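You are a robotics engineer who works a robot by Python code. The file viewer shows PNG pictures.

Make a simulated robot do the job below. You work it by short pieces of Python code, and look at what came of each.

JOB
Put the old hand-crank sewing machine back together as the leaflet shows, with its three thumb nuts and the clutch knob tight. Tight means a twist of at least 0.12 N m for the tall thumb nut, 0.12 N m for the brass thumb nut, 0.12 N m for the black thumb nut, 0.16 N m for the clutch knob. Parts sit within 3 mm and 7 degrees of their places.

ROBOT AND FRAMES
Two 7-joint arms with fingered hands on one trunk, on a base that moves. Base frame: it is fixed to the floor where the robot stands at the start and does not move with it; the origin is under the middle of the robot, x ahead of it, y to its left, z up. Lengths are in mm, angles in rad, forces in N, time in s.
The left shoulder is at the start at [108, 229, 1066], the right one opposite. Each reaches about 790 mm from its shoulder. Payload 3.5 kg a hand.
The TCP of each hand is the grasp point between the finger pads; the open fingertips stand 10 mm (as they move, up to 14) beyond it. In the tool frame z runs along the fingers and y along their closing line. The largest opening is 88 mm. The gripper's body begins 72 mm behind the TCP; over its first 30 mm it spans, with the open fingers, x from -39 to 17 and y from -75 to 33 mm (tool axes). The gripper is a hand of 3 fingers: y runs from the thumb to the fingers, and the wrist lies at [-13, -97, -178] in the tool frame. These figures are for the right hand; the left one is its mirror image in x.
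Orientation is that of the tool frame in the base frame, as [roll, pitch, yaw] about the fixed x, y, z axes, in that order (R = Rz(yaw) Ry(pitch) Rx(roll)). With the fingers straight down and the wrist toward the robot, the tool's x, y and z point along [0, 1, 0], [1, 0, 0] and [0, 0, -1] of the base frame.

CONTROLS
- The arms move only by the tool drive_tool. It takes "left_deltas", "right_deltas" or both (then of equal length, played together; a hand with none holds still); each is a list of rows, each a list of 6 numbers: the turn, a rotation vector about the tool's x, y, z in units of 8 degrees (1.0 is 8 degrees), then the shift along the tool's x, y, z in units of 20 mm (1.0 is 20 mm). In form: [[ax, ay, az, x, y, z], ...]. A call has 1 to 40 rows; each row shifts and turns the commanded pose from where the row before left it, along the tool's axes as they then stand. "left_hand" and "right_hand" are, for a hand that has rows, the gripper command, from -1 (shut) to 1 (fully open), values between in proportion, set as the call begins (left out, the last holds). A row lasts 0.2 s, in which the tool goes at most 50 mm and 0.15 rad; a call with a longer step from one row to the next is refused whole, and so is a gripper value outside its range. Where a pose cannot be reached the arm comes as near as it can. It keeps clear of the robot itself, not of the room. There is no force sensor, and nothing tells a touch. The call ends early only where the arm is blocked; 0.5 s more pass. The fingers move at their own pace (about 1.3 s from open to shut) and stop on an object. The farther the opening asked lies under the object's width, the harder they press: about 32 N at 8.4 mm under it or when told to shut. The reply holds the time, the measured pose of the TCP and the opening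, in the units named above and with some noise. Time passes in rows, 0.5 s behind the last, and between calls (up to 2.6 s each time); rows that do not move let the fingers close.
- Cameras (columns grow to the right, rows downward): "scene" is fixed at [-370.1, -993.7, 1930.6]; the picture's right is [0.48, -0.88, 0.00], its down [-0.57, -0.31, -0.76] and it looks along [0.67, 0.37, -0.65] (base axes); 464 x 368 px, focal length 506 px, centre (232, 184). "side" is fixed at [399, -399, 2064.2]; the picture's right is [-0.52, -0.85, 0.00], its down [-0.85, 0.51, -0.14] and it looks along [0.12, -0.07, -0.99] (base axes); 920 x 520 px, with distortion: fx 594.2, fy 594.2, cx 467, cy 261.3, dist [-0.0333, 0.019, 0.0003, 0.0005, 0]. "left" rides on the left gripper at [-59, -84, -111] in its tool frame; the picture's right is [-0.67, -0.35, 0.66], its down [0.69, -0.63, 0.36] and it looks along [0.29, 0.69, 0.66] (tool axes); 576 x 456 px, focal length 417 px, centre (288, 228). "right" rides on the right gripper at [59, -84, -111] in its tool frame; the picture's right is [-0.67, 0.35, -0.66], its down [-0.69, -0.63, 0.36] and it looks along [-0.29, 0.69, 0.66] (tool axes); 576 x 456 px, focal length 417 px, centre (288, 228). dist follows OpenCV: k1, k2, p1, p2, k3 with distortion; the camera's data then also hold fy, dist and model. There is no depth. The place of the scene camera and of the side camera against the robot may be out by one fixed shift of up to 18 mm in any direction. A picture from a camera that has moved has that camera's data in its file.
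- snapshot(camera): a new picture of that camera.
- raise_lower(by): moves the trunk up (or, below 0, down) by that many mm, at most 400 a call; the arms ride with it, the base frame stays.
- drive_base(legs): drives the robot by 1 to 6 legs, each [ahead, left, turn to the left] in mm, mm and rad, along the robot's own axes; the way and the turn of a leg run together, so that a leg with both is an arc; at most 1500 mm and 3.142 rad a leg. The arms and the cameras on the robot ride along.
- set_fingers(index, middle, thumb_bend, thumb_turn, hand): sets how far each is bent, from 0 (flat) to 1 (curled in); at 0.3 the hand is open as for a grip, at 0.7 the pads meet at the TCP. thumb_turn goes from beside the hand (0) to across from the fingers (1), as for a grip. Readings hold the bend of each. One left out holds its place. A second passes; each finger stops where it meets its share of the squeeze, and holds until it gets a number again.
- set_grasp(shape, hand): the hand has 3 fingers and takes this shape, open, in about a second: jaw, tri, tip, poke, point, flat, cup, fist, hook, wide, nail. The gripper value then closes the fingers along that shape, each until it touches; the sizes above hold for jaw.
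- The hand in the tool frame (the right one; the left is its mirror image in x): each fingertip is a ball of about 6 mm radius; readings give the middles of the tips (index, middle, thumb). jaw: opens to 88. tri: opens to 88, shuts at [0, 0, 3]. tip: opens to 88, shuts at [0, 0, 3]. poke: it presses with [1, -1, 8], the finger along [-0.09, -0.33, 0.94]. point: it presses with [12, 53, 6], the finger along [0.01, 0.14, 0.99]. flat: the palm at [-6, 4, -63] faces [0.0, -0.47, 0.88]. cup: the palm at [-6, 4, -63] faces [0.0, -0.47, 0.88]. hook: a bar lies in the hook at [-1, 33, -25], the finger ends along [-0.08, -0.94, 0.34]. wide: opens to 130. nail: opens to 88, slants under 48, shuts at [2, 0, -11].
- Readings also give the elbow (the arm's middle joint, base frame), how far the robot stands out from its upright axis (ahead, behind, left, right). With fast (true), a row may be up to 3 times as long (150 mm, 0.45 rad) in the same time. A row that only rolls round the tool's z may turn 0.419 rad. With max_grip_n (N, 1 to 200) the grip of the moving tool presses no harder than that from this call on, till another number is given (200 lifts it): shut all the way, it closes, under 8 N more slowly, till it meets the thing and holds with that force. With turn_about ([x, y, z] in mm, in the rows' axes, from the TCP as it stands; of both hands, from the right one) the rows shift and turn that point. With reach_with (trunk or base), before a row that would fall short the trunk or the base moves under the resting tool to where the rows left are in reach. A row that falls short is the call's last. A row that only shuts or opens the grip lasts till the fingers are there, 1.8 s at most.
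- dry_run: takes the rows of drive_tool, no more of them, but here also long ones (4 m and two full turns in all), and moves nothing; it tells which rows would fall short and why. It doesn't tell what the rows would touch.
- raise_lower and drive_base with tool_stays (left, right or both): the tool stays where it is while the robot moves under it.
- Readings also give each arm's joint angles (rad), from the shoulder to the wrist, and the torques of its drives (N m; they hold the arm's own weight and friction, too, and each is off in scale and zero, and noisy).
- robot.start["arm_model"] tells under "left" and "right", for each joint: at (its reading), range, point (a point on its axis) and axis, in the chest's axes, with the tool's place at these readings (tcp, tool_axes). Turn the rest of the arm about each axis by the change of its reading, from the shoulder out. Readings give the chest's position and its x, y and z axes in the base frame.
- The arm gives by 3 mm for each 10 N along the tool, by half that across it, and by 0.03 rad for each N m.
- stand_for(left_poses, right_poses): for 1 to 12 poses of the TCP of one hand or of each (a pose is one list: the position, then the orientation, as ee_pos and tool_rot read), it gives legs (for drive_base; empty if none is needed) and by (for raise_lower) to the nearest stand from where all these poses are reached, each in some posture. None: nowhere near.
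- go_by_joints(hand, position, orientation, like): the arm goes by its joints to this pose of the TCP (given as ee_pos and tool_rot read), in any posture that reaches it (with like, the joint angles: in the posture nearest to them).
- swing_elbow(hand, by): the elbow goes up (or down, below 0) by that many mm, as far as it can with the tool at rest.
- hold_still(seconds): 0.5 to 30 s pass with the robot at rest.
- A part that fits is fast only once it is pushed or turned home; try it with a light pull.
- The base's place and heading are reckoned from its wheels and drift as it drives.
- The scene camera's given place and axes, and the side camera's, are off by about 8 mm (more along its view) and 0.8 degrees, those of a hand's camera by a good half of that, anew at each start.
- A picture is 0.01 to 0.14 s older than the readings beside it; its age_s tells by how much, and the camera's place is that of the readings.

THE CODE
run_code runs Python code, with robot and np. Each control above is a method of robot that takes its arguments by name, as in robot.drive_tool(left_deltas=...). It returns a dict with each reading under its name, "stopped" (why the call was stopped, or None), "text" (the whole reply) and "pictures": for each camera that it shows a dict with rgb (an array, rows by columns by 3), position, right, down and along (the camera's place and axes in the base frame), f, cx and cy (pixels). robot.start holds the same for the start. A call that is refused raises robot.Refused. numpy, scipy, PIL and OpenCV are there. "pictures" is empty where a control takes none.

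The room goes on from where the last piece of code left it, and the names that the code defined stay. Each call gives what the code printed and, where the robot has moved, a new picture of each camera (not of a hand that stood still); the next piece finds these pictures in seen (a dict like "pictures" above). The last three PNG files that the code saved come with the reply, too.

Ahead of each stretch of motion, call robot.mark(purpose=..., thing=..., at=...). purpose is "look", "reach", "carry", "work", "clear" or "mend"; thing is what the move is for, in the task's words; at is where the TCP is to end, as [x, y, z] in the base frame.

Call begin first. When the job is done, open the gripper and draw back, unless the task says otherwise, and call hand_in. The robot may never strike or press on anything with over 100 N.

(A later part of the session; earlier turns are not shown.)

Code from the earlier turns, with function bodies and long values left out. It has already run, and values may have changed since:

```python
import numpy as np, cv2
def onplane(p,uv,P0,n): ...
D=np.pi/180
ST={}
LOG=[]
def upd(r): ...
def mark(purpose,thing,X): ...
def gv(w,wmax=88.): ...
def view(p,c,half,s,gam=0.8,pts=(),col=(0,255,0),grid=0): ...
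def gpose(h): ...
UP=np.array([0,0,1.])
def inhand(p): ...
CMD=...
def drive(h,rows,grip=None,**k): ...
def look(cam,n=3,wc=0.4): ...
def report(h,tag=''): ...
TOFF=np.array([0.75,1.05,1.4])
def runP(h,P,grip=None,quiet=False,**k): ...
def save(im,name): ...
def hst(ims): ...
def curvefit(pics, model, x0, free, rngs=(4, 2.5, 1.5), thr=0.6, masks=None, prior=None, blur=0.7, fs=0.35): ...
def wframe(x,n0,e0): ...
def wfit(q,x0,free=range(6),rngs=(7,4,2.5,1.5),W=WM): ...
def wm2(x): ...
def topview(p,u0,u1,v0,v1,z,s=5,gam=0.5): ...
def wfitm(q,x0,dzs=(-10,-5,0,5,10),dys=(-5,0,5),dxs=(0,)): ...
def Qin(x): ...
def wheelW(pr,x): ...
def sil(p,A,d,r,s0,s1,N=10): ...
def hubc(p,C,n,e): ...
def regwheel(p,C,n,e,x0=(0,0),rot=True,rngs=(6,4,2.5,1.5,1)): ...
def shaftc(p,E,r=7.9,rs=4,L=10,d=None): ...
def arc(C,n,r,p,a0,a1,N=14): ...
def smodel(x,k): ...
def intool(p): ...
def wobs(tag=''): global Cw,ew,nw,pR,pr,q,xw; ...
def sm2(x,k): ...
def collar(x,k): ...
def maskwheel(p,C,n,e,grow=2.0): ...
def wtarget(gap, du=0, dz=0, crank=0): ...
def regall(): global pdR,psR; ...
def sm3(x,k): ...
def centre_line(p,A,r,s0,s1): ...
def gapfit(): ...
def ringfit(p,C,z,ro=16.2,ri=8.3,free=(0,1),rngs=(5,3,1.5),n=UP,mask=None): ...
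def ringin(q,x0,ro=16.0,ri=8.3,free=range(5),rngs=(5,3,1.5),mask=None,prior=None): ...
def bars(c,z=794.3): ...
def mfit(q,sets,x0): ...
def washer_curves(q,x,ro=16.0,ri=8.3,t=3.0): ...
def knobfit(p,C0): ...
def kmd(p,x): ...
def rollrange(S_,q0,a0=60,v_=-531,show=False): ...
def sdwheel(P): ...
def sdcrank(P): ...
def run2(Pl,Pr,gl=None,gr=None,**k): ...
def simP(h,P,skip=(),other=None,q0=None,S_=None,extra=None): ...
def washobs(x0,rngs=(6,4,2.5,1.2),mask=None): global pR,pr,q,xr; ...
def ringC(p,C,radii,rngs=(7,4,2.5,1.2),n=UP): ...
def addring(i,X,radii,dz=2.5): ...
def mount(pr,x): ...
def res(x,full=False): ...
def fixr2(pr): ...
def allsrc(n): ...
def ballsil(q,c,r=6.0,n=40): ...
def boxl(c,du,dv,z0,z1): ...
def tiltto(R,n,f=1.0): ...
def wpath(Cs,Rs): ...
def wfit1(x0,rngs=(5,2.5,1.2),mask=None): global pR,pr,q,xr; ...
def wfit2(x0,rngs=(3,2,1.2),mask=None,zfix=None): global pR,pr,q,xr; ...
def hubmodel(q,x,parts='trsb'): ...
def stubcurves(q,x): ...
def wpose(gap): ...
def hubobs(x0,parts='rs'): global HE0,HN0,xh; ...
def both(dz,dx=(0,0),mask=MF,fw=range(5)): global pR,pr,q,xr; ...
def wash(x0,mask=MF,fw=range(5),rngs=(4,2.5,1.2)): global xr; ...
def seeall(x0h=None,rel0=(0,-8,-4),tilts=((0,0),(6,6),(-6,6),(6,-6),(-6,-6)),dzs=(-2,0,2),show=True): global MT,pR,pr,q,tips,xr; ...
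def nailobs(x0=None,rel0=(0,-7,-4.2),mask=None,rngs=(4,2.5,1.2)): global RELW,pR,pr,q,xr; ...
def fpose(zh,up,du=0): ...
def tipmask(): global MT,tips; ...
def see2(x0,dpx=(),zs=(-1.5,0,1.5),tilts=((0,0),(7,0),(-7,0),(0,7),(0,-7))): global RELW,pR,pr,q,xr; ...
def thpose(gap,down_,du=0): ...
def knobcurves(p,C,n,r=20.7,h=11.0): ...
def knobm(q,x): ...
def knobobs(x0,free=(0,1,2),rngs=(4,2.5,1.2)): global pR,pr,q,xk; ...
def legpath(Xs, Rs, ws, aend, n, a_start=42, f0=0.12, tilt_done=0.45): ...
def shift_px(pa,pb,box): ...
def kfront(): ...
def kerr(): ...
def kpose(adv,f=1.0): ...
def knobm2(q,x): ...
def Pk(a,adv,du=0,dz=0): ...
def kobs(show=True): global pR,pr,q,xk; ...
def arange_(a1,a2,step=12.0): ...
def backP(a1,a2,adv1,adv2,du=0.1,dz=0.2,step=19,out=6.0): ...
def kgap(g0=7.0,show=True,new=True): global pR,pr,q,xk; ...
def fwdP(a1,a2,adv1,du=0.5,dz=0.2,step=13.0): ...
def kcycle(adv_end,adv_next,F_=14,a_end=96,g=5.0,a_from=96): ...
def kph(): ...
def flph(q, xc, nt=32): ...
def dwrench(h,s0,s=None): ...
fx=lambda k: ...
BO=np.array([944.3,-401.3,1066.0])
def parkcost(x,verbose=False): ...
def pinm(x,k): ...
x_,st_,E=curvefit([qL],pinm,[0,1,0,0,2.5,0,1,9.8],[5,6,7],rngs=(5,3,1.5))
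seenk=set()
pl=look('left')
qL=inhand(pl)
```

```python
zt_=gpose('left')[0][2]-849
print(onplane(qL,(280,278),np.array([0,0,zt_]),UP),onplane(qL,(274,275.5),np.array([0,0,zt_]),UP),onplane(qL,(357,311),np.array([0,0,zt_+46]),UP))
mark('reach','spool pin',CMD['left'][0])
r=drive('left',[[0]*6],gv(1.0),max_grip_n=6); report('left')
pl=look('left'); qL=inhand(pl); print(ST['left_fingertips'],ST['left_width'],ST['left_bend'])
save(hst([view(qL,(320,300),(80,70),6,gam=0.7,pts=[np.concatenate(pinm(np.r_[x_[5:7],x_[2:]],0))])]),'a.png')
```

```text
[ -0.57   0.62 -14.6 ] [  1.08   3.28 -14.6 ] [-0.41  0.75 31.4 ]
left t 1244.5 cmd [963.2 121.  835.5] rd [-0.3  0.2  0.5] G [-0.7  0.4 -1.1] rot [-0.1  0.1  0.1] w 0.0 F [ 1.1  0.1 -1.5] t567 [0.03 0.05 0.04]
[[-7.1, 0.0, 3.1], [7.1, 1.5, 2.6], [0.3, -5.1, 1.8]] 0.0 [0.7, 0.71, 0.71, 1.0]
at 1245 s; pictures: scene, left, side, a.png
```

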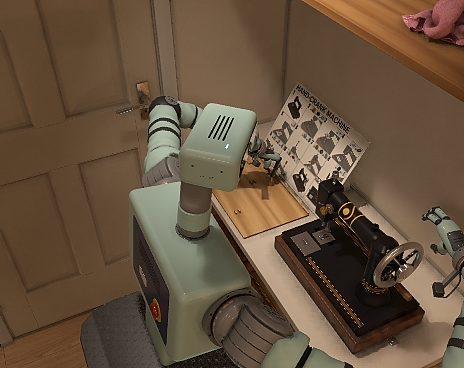

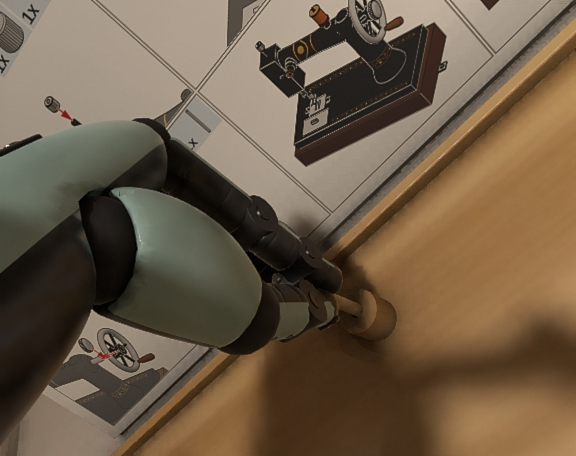

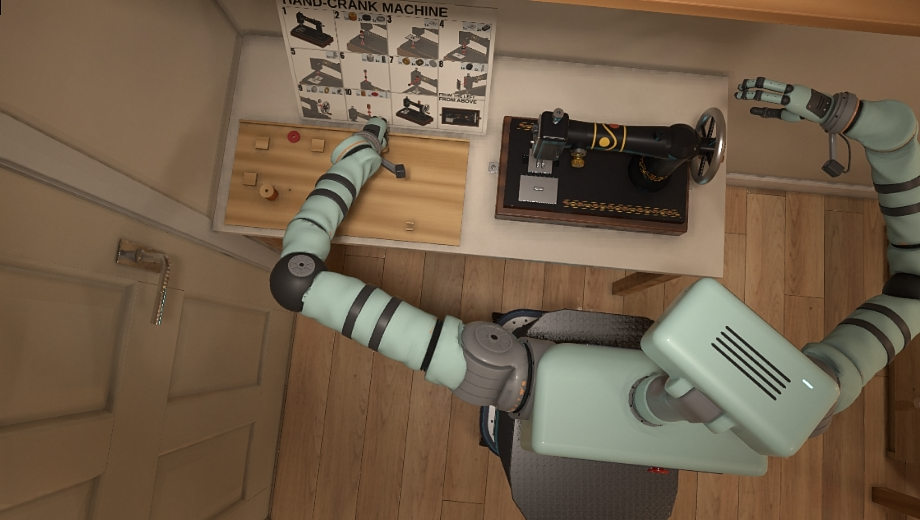

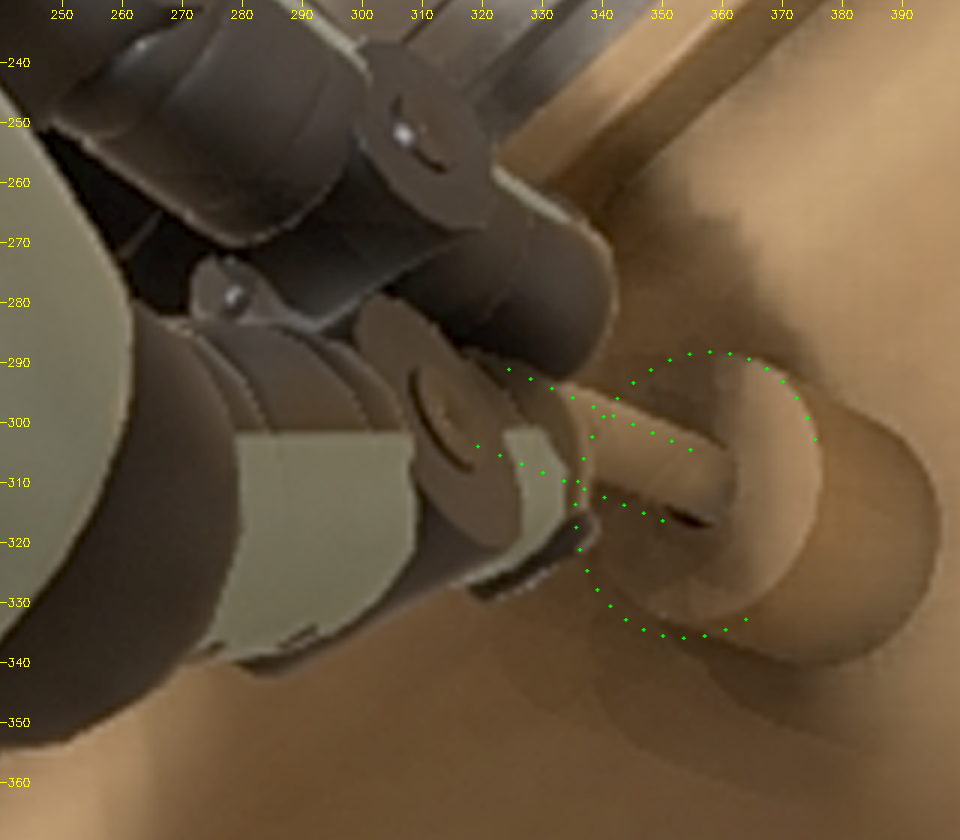

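```python
upd(robot.set_fingers(index=0.715,thumb_bend=0.70,hand='left')); report('left')
pl=look('left'); qL=inhand(pl); print(ST['left_fingertips'],ST['left_width'],ST['left_bend'])
def tipsL(): return np.array(ST['left_fingertips'])+TOFF
def ballring(q,C,r=6.0):
    d=C-q['position']; d/=np.linalg.norm(d); a=np.cross(d,UP); a/=np.linalg.norm(a); b=np.cross(d,a); t=np.linspace(0,2*np.pi,30)[:,None]; return C+r*(np.cos(t)*a+np.sin(t)*b)
save(hst([view(qL,(320,300),(80,70),6,gam=0.6,pts=[np.concatenate([ballring(qL,c) for c in tipsL()])])]),'a.png')
```

```text
left t 1245.5 cmd [963.2 121.  835.5] rd [-0.5  0.3  0.6] G [-0.9  0.4 -1. ] rot [-0.   0.1  0.1] w 0.0 F [ 0.3  0.1 -1.5] t567 [0.   0.13 0.03]
[[-5.7, 1.1, 3.0], [7.0, 2.8, 1.6], [1.1, -8.1, 3.1]] 0.0 [0.71, 0.71, 0.69, 1.0]
at 1246 s; pictures: scene, side, a.png
```

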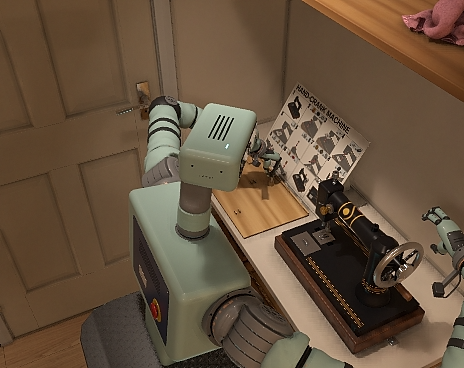

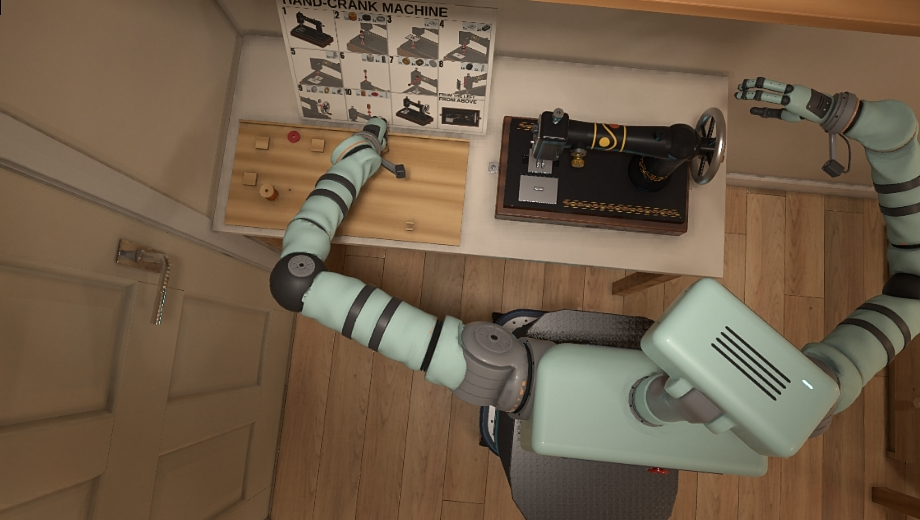

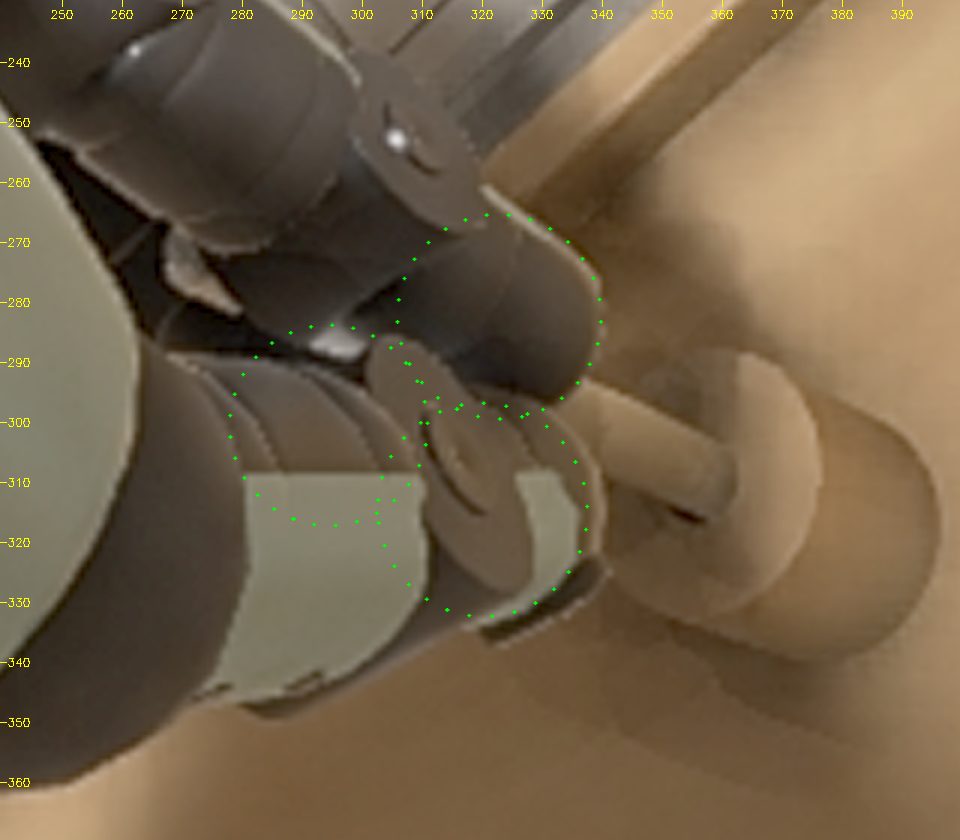

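```python
X0,R0=CMD['left']
runP('left',[(X0+np.array([1.5,-0.9,0]),R0),(X0+np.array([2.8,-1.6,0]),R0),(X0+np.array([2.8,-1.6,0]),R0),(X0+np.array([2.8,-1.6,0]),R0)])
pl=look('left'); qL=inhand(pl); print(ST['left_fingertips'],ST['left_width'],ST['left_bend'])
save(hst([view(qL,(320,300),(80,70),6,gam=0.6,pts=[np.concatenate([ballring(qL,c) for c in tipsL()])])]),'a.png')
```

```text
left t 1246.6 cmd [966.  119.4 835.5] rd [-0.3  0.5  0.9] G [-1.4  2.3 -1.2] rot [0.  0.1 0.1] w 0.0 F [ 0.6  0.6 -3.3] t567 [0.   0.3  0.08]
     q [ 0.88  1.58 -1.24  1.6   1.4  -0.49  0.66]
[[-4.9, 0.0, 3.1], [8.0, 1.4, 1.5], [0.9, -8.4, 2.8]] 0.0 [0.71, 0.72, 0.69, 1.0]
at 1247 s; pictures: scene, left, side, a.png
```

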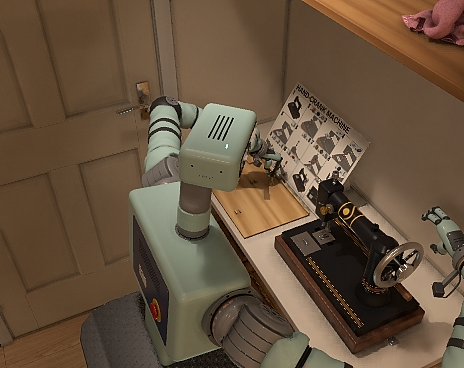

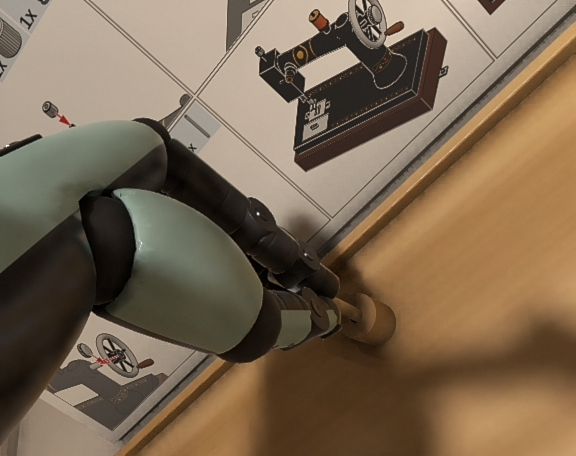

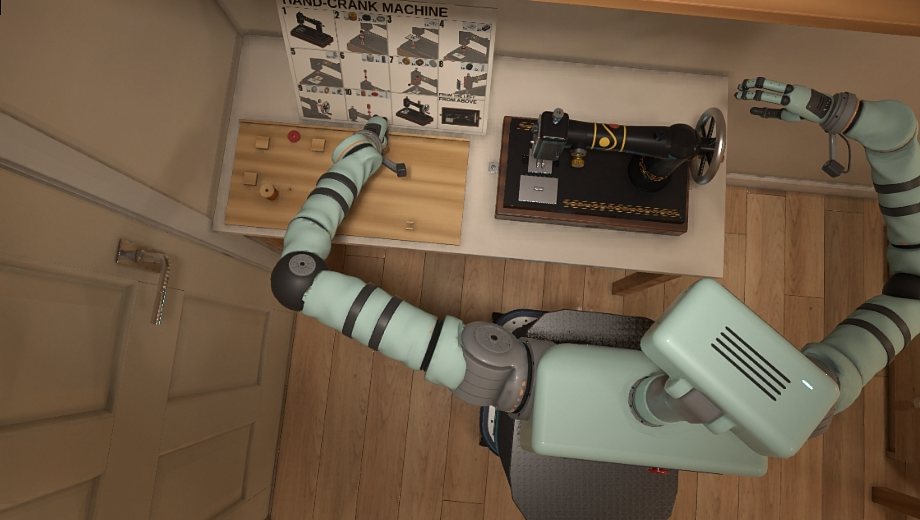

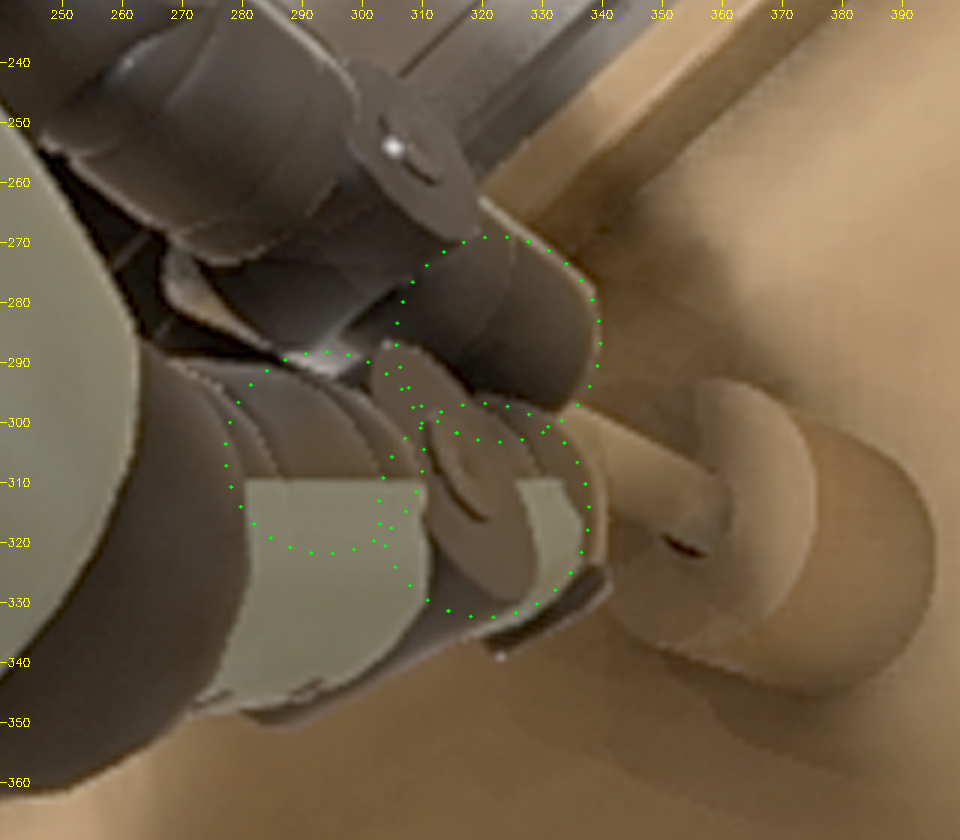

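```python
EX=np.array([1.,0,0])
for nm,uv,xx in [('idx now',(307.5,253.5),-11.2),('idx tri shut',(309.5,252),-13.3),('idx open18',(293,215),-14),('th now',(316.5,306),-5.5),('th open18',(326.5,328),-6)]:
    print(nm,onplane(qL,uv,np.array([xx,0,0]),EX).round(1))
print(onplane(qL,(272,276),np.array([0,0,-14.6]),UP),onplane(qL,(355,315.5),np.array([0,0,31.4]),UP))
save(hst([view(qL,(250,270),(130,110),4.2,gam=0.5)]),'a.png')
```

```text
idx now [-11.2   4.3  -9.7]
idx tri shut [-13.3   1.5 -12.6]
idx open18 [-14.   21.4 -10.7]
th now [ -5.5 -14.  -10.1]
th open18 [ -6.  -23.2 -12. ]
[  1.86   3.76 -14.6 ] [ 1.3  -0.18 31.4 ]
at 1247 s; pictures: a.png
```

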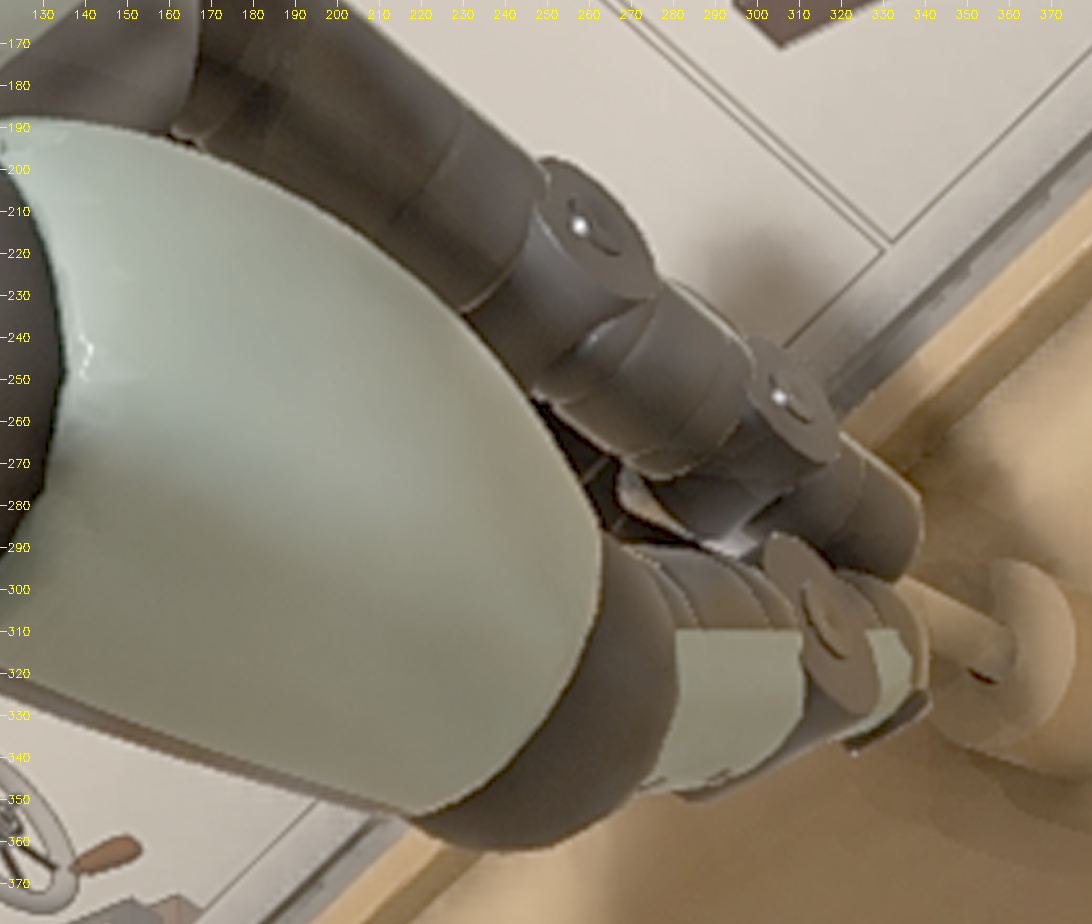

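```python
def pinsee():
    global pl,qL
    pl=look('left'); qL=inhand(pl); print(ST['clock'],ST['left_fingertips'],ST['left_bend'])
    return view(qL,(320,300),(70,60),6,gam=0.6,pts=[np.concatenate([ballring(qL,c) for c in tipsL()])])
upd(robot.set_fingers(index=0.645,hand='left')); i1=pinsee()
save(hst([i1]),'a.png')
```

```text
1247.9 [[-4.3, 6.3, 3.5], [8.5, 2.7, 2.9], [0.7, -8.0, 2.1]] [0.7, 0.72, 0.69, 1.0]
at 1248 s; pictures: scene, side, a.png
```

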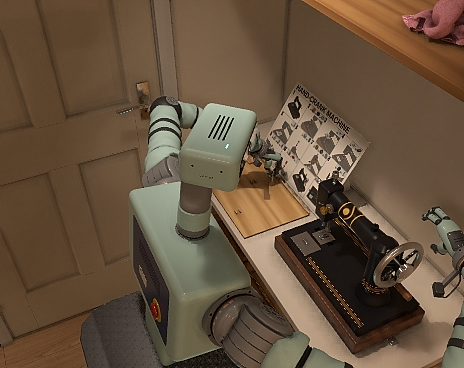

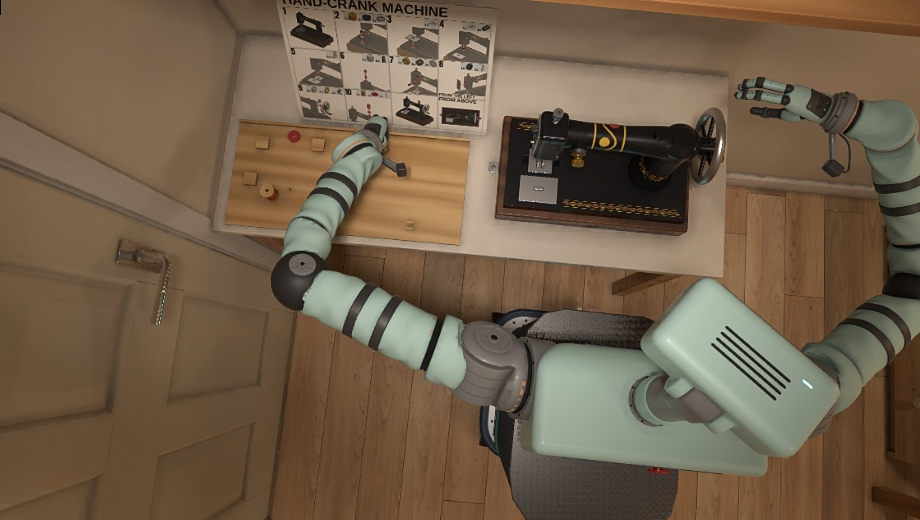

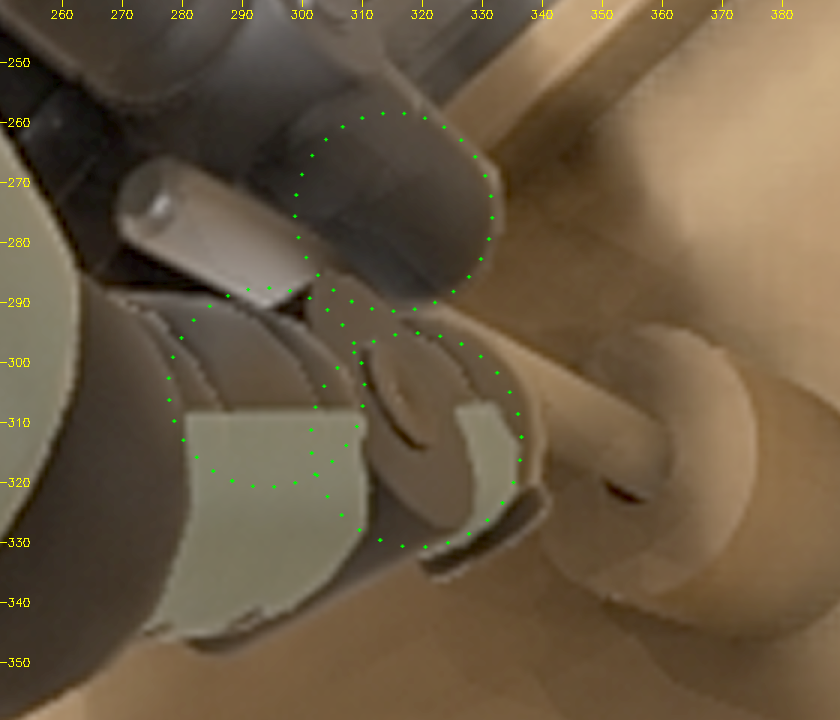

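```python
upd(robot.set_fingers(index=0.70,thumb_bend=0.72,hand='left')); i2=pinsee()
save(hst([i1,i2]),'a.png')
```

```text
1249.3 [[-5.5, 7.7, 4.1], [8.5, 2.7, 2.9], [0.5, -4.5, 2.5]] [0.67, 0.71, 0.72, 1.0]
at 1249 s; pictures: scene, side, a.png
```

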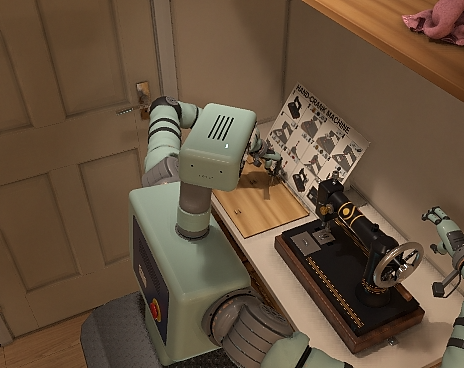

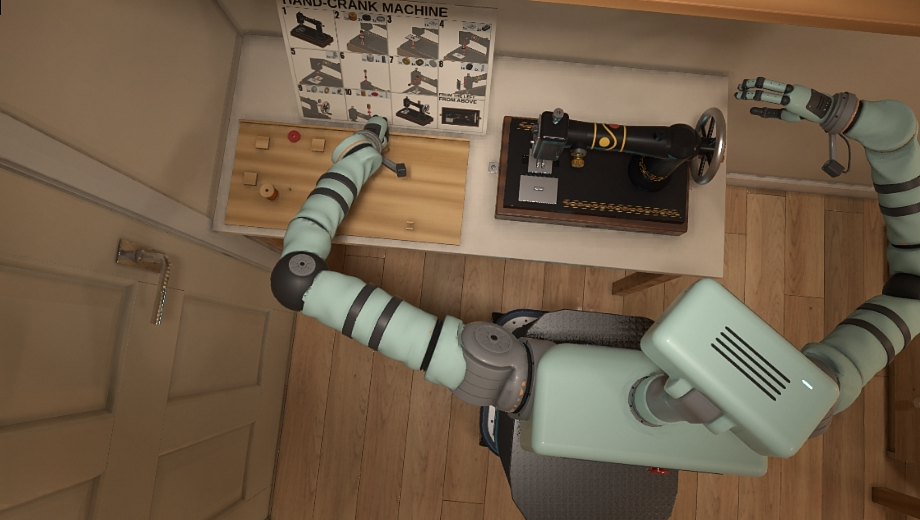

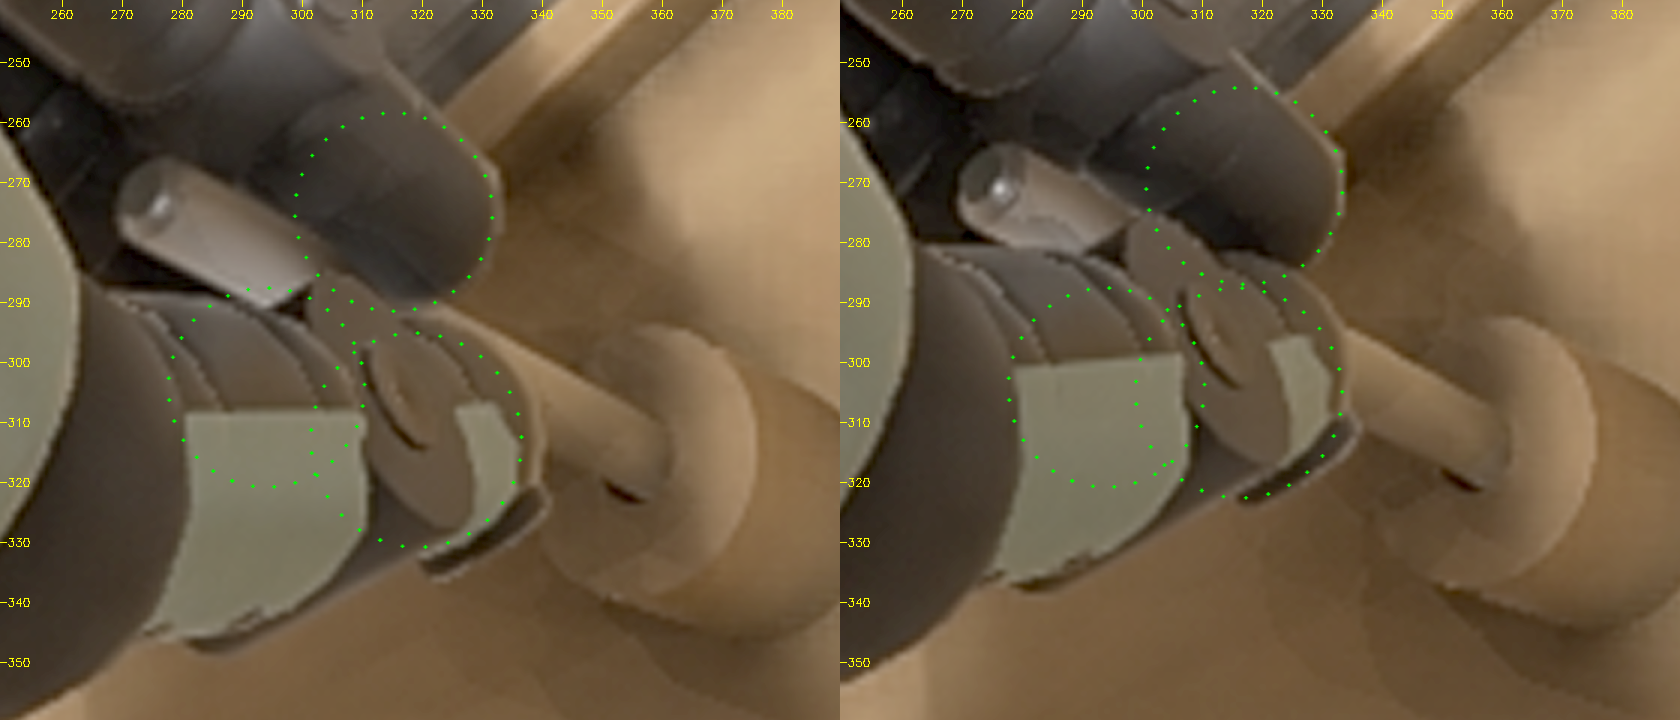

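```python
upd(robot.set_fingers(index=0.70,thumb_bend=0.703,hand='left')); i1=pinsee()
X0,R0=CMD['left']; mark('carry','spool pin',BO+UP*33)
runP('left',[(X0+np.array([-1.5,0,1.0]),R0),(X0+np.array([-2.3,0,4]),R0),(X0+np.array([-2.3,0,7]),R0)]); i2=pinsee()
save(hst([i1,i2]),'a.png')
```

```text
1250.6 [[-4.9, 5.9, 3.5], [8.5, 2.7, 2.9], [0.0, -7.2, 2.8]] [0.69, 0.71, 0.7, 1.0]
left t 1251.7 cmd [963.7 119.4 842.5] rd [-0.3  0.5 -0.8] G [-1.2  1.3 -0.6] rot [-0.   0.1  0.1] w 0.0 F [ 2.7  0.  -2.9] t567 [ 0.11  0.02 -0.04]
     q [ 0.88  1.61 -1.24  1.63  1.41 -0.5   0.66]
1251.7 [[-6.4, 5.8, 3.9], [8.5, 2.7, 2.9], [0.3, -6.1, 2.4]] [0.69, 0.71, 0.7, 1.0]
at 1252 s; pictures: scene, left, side, a.png
```

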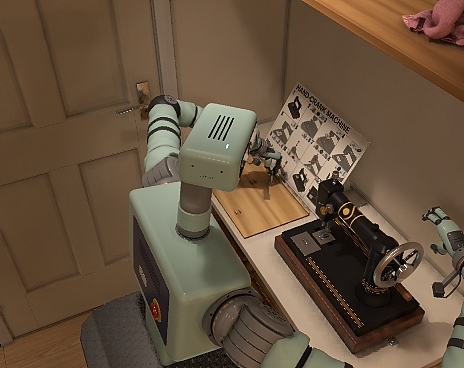

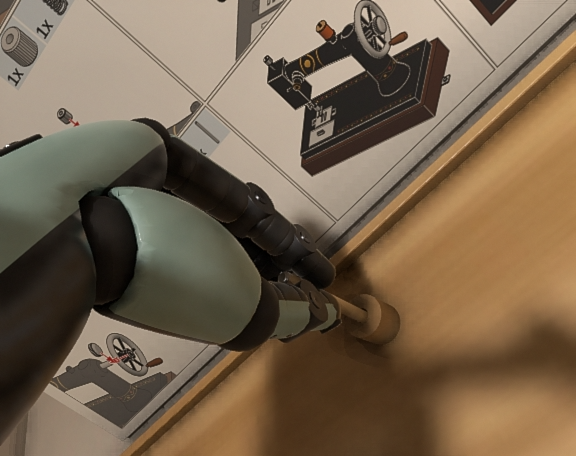

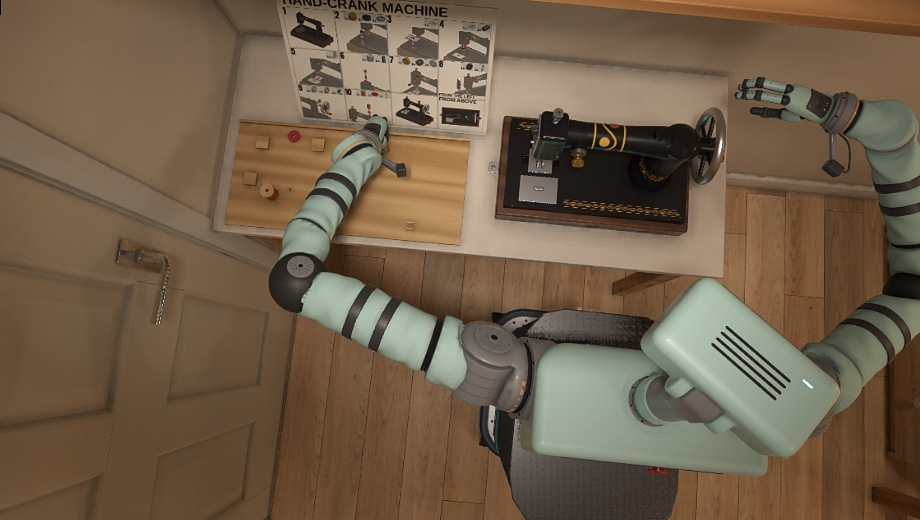

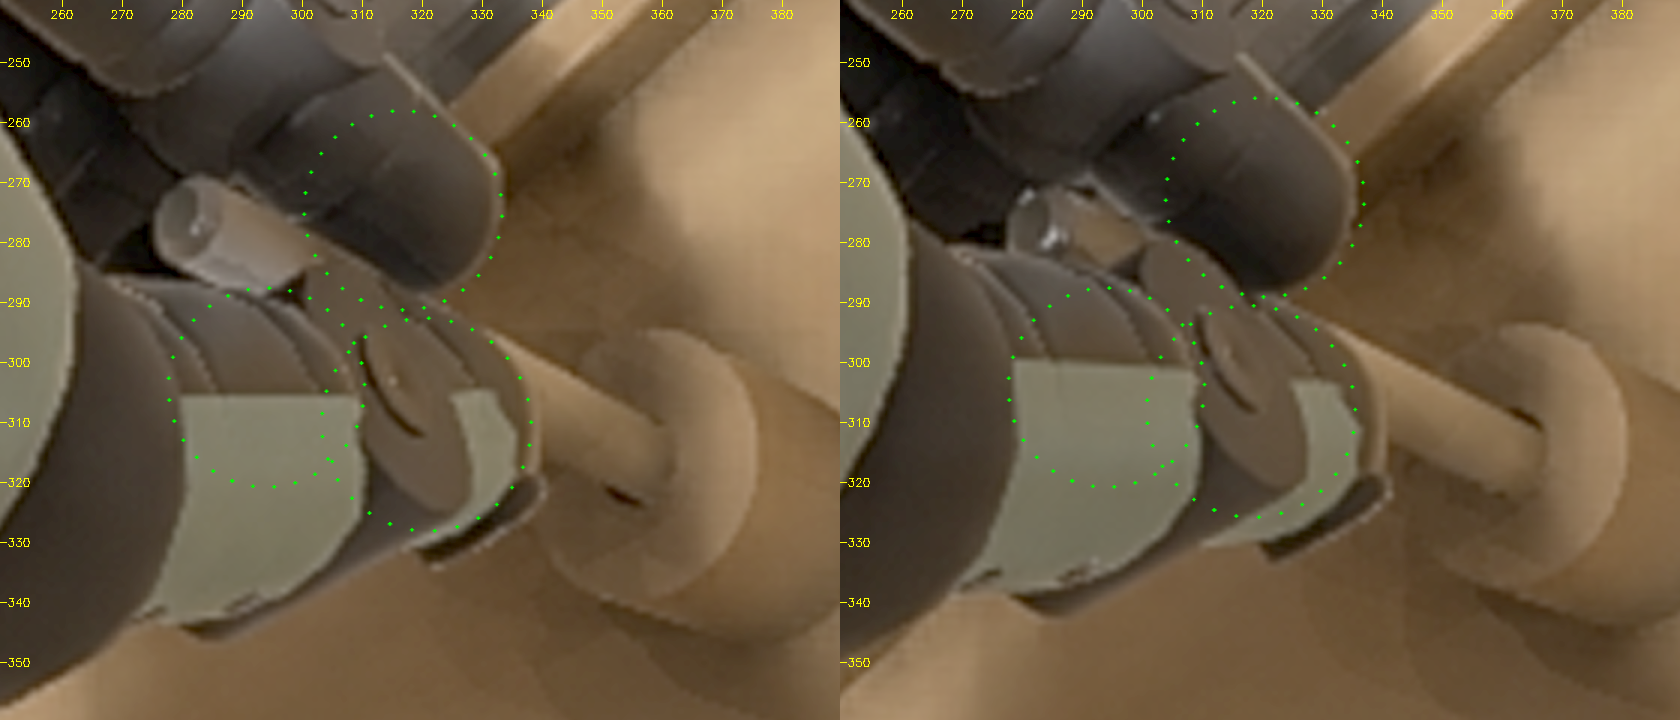

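```python
EP=np.array([-0.82,0.57,0]); EA=np.array([0.57,0.82,0])
def pinm2(x,k,q_=None,segs=((20,33),(-10,-7))):
    q_=q_ or qL; A=np.array([x[0],x[1],4.0]); d=np.array([x[2]*D,x[3]*D,1.]); d/=np.linalg.norm(d); out=[]
    for s0,s1 in segs: out+=sil(q_,A,d,x[4],s0-4,s1-4,8)
    return out
for a_ in (-2,1,4):
    f_=lambda y,k: pinm2([y[0]*EP[0]+a_*EA[0],y[0]*EP[1]+a_*EA[1],y[1]*EP[0],y[1]*EP[1],y[2]],k)
    y,st_,E=curvefit([qL],f_,[1.0,-3,2.5],[0,1,2],rngs=(4,2.5,1.2),thr=0.3); print(a_,y.round(2),st_)
T_=tipsL(); print('perp',(T_@EP).round(1),'along',(T_@EA).round(1),'z',T_[:,2])
Xg,Rg=gpose('left'); print('hole',onplane(qL,(363.5,315),np.array([0,0,Xg[2]-803]),UP)@np.c_[EP,EA])
for z_ in (-14.6,-13,-11): print('top',z_,onplane(qL,(283.3,277.2),np.array([0,0,z_]),UP)@np.c_[EP,EA])
save(hst([view(qL,(320,300),(60,45),9,gam=0.55,pts=[np.concatenate(f_(y,0))])]),'a.png')
```

```text
-2 [ 1.08 -3.35  2.43] (29, 0.19)
1 [ 1.55 -3.58  2.46] (32, 0.21)
4 [ 1.25 -2.06  2.44] (30, 0.19)
perp [ 8.5 -5.4 -3.7] along [ 2.4  8.3 -3.5] z [5.3 4.3 3.8]
hole [0.39 2.07]
top -14.6 [ 1.4  -1.13]
top -13 [1.51 0.54]
top -11 [1.64 2.63]
at 1252 s; pictures: a.png
```

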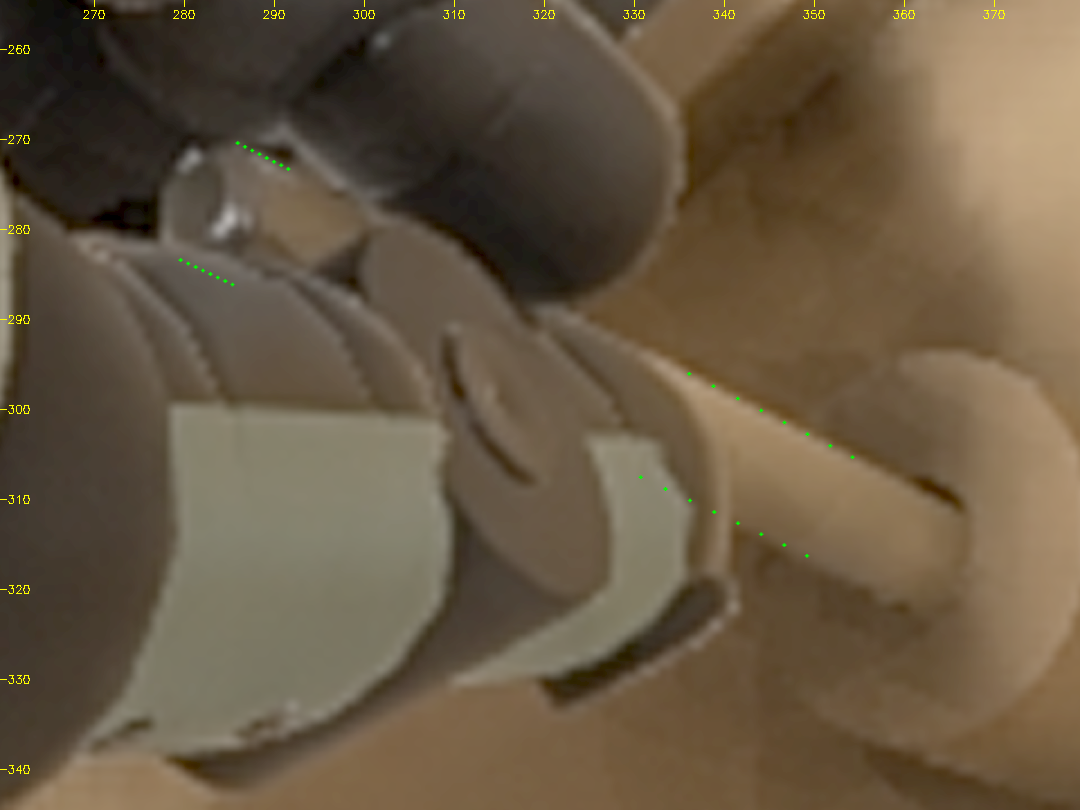

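```python
def pinfit(a_=1.5,y0=(1.0,-3,2.47),segs=((22,34),(-10,-7))):
    f_=lambda y,k: pinm2([y[0]*EP[0]+a_*EA[0],y[0]*EP[1]+a_*EA[1],y[1]*EP[0],y[1]*EP[1],y[2]],k,segs=segs)
    y,st_,E=curvefit([qL],f_,y0,[0,1],rngs=(4,2.5,1.2),thr=0.3); T_=tipsL()
    print('pin perp,lean',y.round(2),st_,'tips perp',(T_@EP).round(1),'along',(T_@EA).round(1),'z',T_[:,2].round(1)); return np.concatenate(f_(y,0))
upd(robot.set_fingers(index=0.712,hand='left')); pinsee(); pts=pinfit()
i3=view(qL,(320,300),(60,45),8,gam=0.55,pts=[pts])
save(hst([i3]),'a.png')
```

```text
1252.6 [[-3.1, 2.3, 2.4], [8.5, 2.7, 2.9], [0.7, -11.1, 3.5]] [0.72, 0.71, 0.68, 1.0]
pin perp,lean [ 0.9  -2.95  2.47] (17, 0.62) tips perp [ 3.8 -5.4 -6.9] along [ 1.4  8.3 -7.4] z [3.8 4.3 4.9]
at 1253 s; pictures: scene, side, a.png
```

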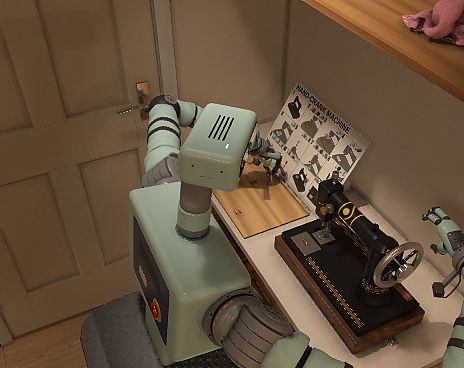

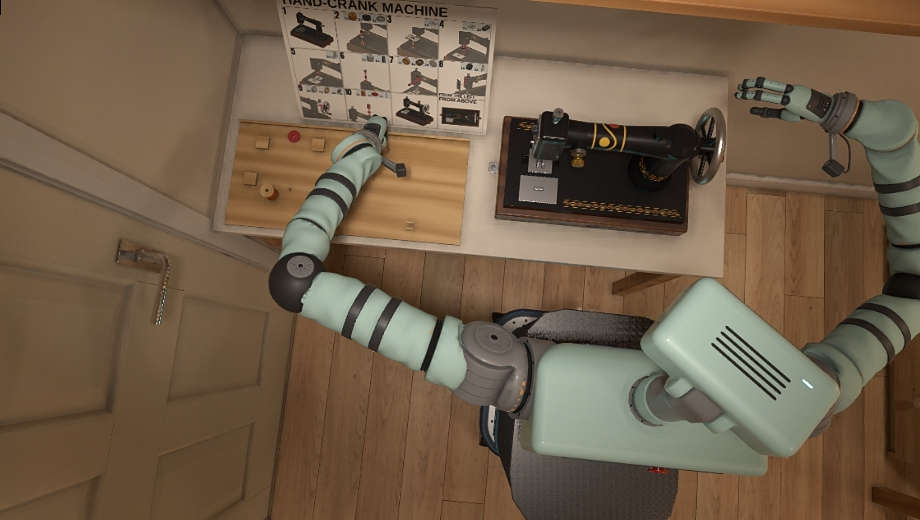

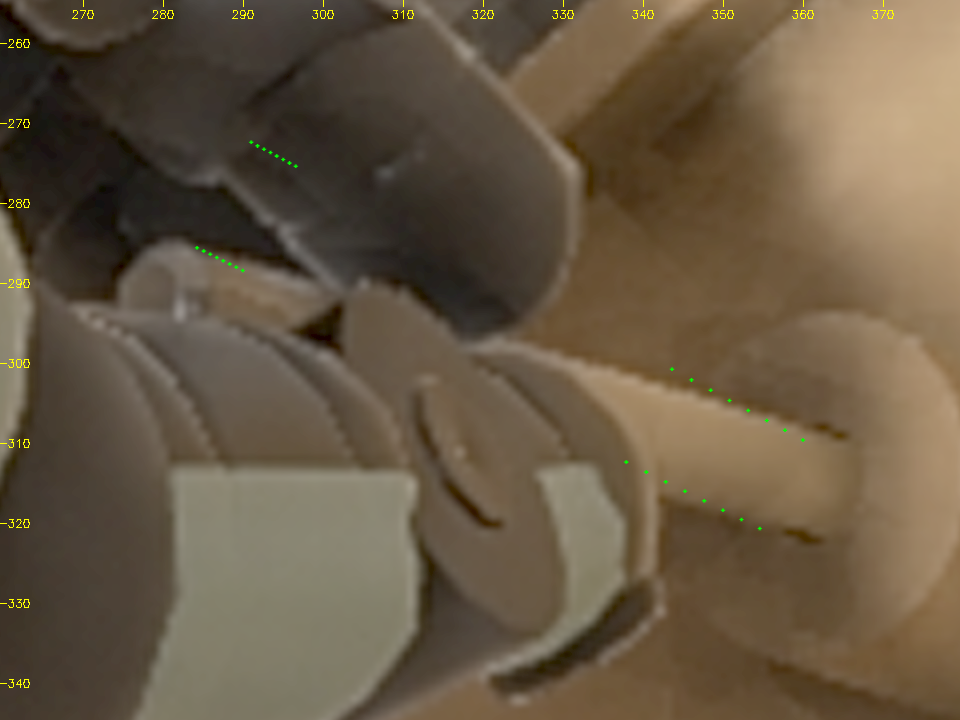

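```python
upd(robot.hold_still(seconds=1.5)); pinsee(); pts=pinfit(0,(-2,3,2.47))
i4=view(qL,(320,300),(60,45),8,gam=0.55,pts=[pts])
save(hst([i3,i4]),'a.png')
```

```text
1254.1 [[-3.1, 2.3, 2.4], [8.5, 2.7, 2.9], [0.7, -11.1, 3.5]] [0.72, 0.71, 0.68, 1.0]
pin perp,lean [-2.19  4.15  2.47] (25, 0.12) tips perp [ 3.8 -5.4 -6.9] along [ 1.4  8.3 -7.4] z [3.8 4.3 4.9]
at 1254 s; pictures: scene, side, a.png
```

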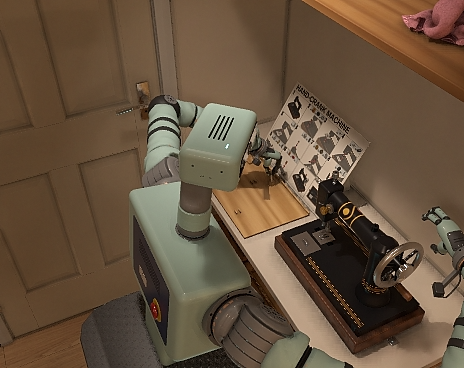

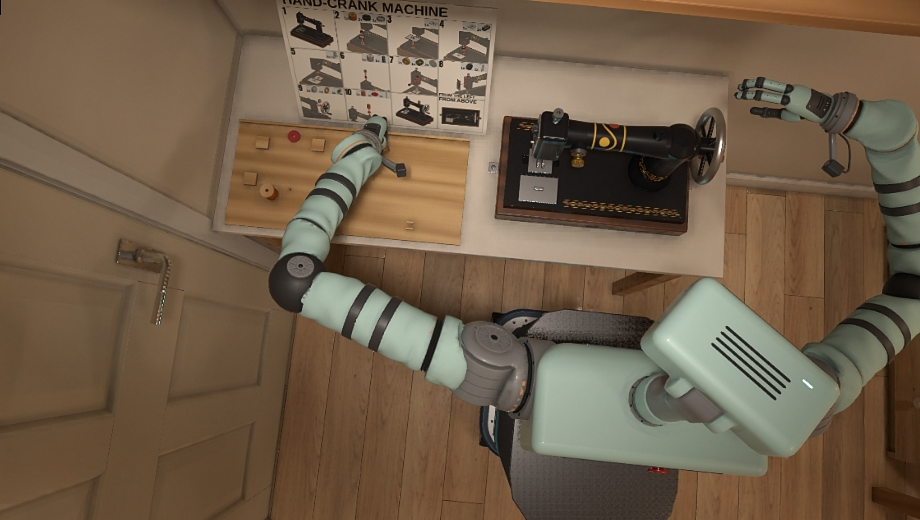

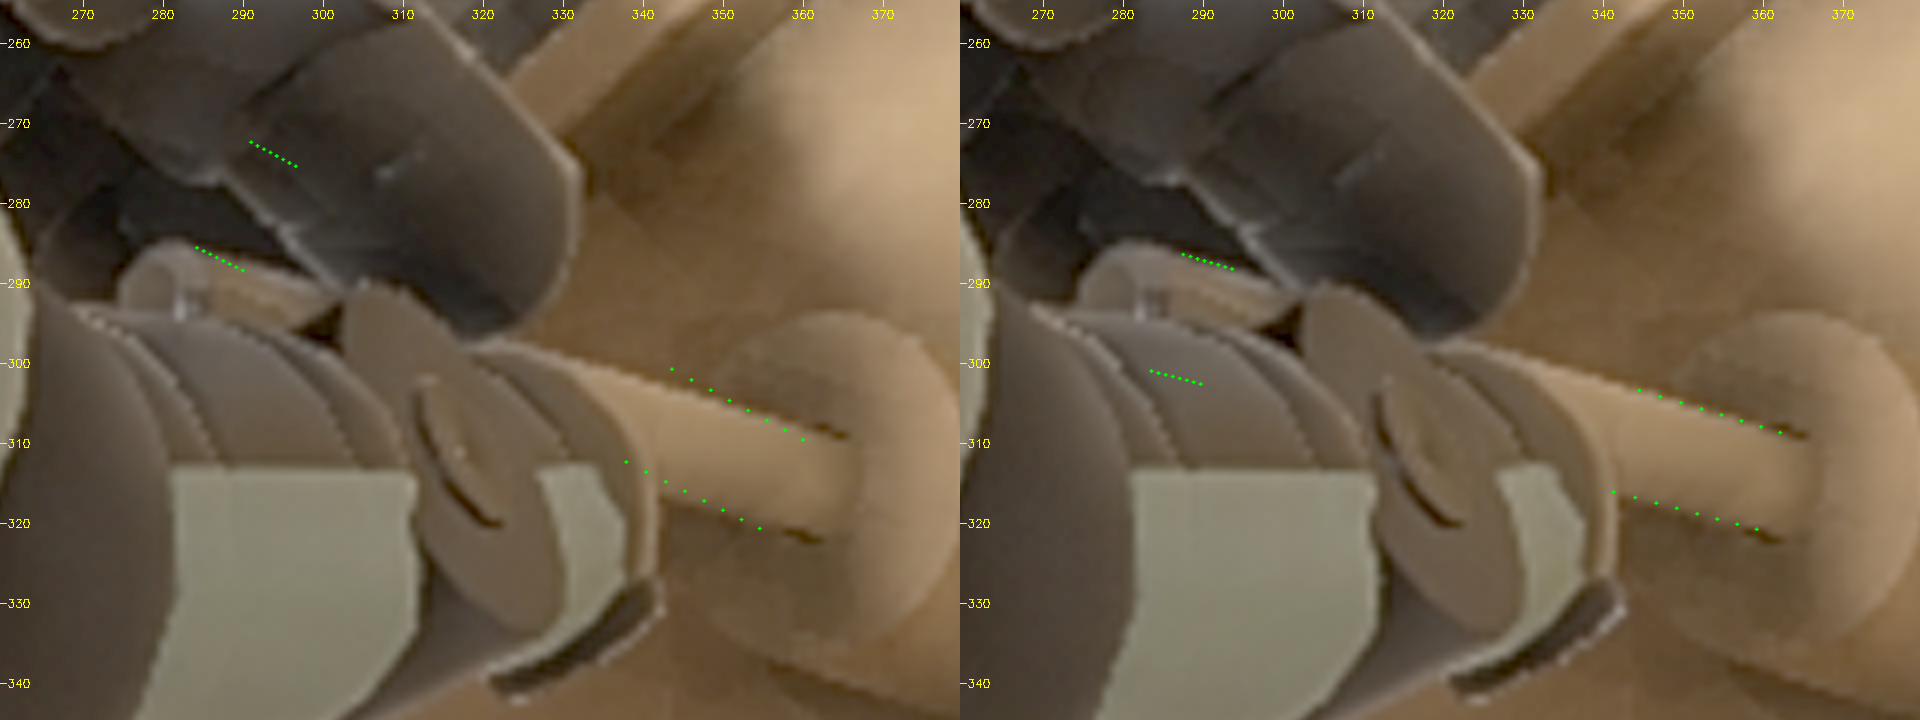

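```python
X0,R0=CMD['left']; mark('carry','spool pin',BO+UP*33)
runP('left',[(X0+np.array([-0.5,0.5,3.0]),R0),(X0+np.array([-1,1,8]),R0),(X0+np.array([-1,1,14]),R0),(X0+np.array([-1,1,22]),R0)]); pinsee(); pts=pinfit(0,(-2,3,2.47),segs=((22,42),(-10,-7)))
i5=view(qL,(330,305),(70,50),8,gam=0.55,pts=[pts])
save(hst([i5]),'a.png')
```

```text
left t 1255.3 cmd [962.7 120.4 864.5] rd [ 0.9 -0.2  1.4] G [-0.8  1.3 -0. ] rot [0.  0.1 0. ] w 0.0 F [ 1.3 -0.1 -1.3] t567 [ 0.11 -0.05 -0.04]
     q [ 0.91  1.65 -1.22  1.66  1.48 -0.54  0.63]
1255.3 [[-3.1, 2.3, 2.4], [8.5, 2.7, 2.9], [0.7, -11.1, 3.5]] [0.72, 0.71, 0.68, 1.0]
pin perp,lean [-2.2   5.67  2.47] (29, 0.02) tips perp [ 3.8 -5.4 -6.9] along [ 1.4  8.3 -7.4] z [3.8 4.3 4.9]
at 1255 s; pictures: scene, left, side, a.png
```

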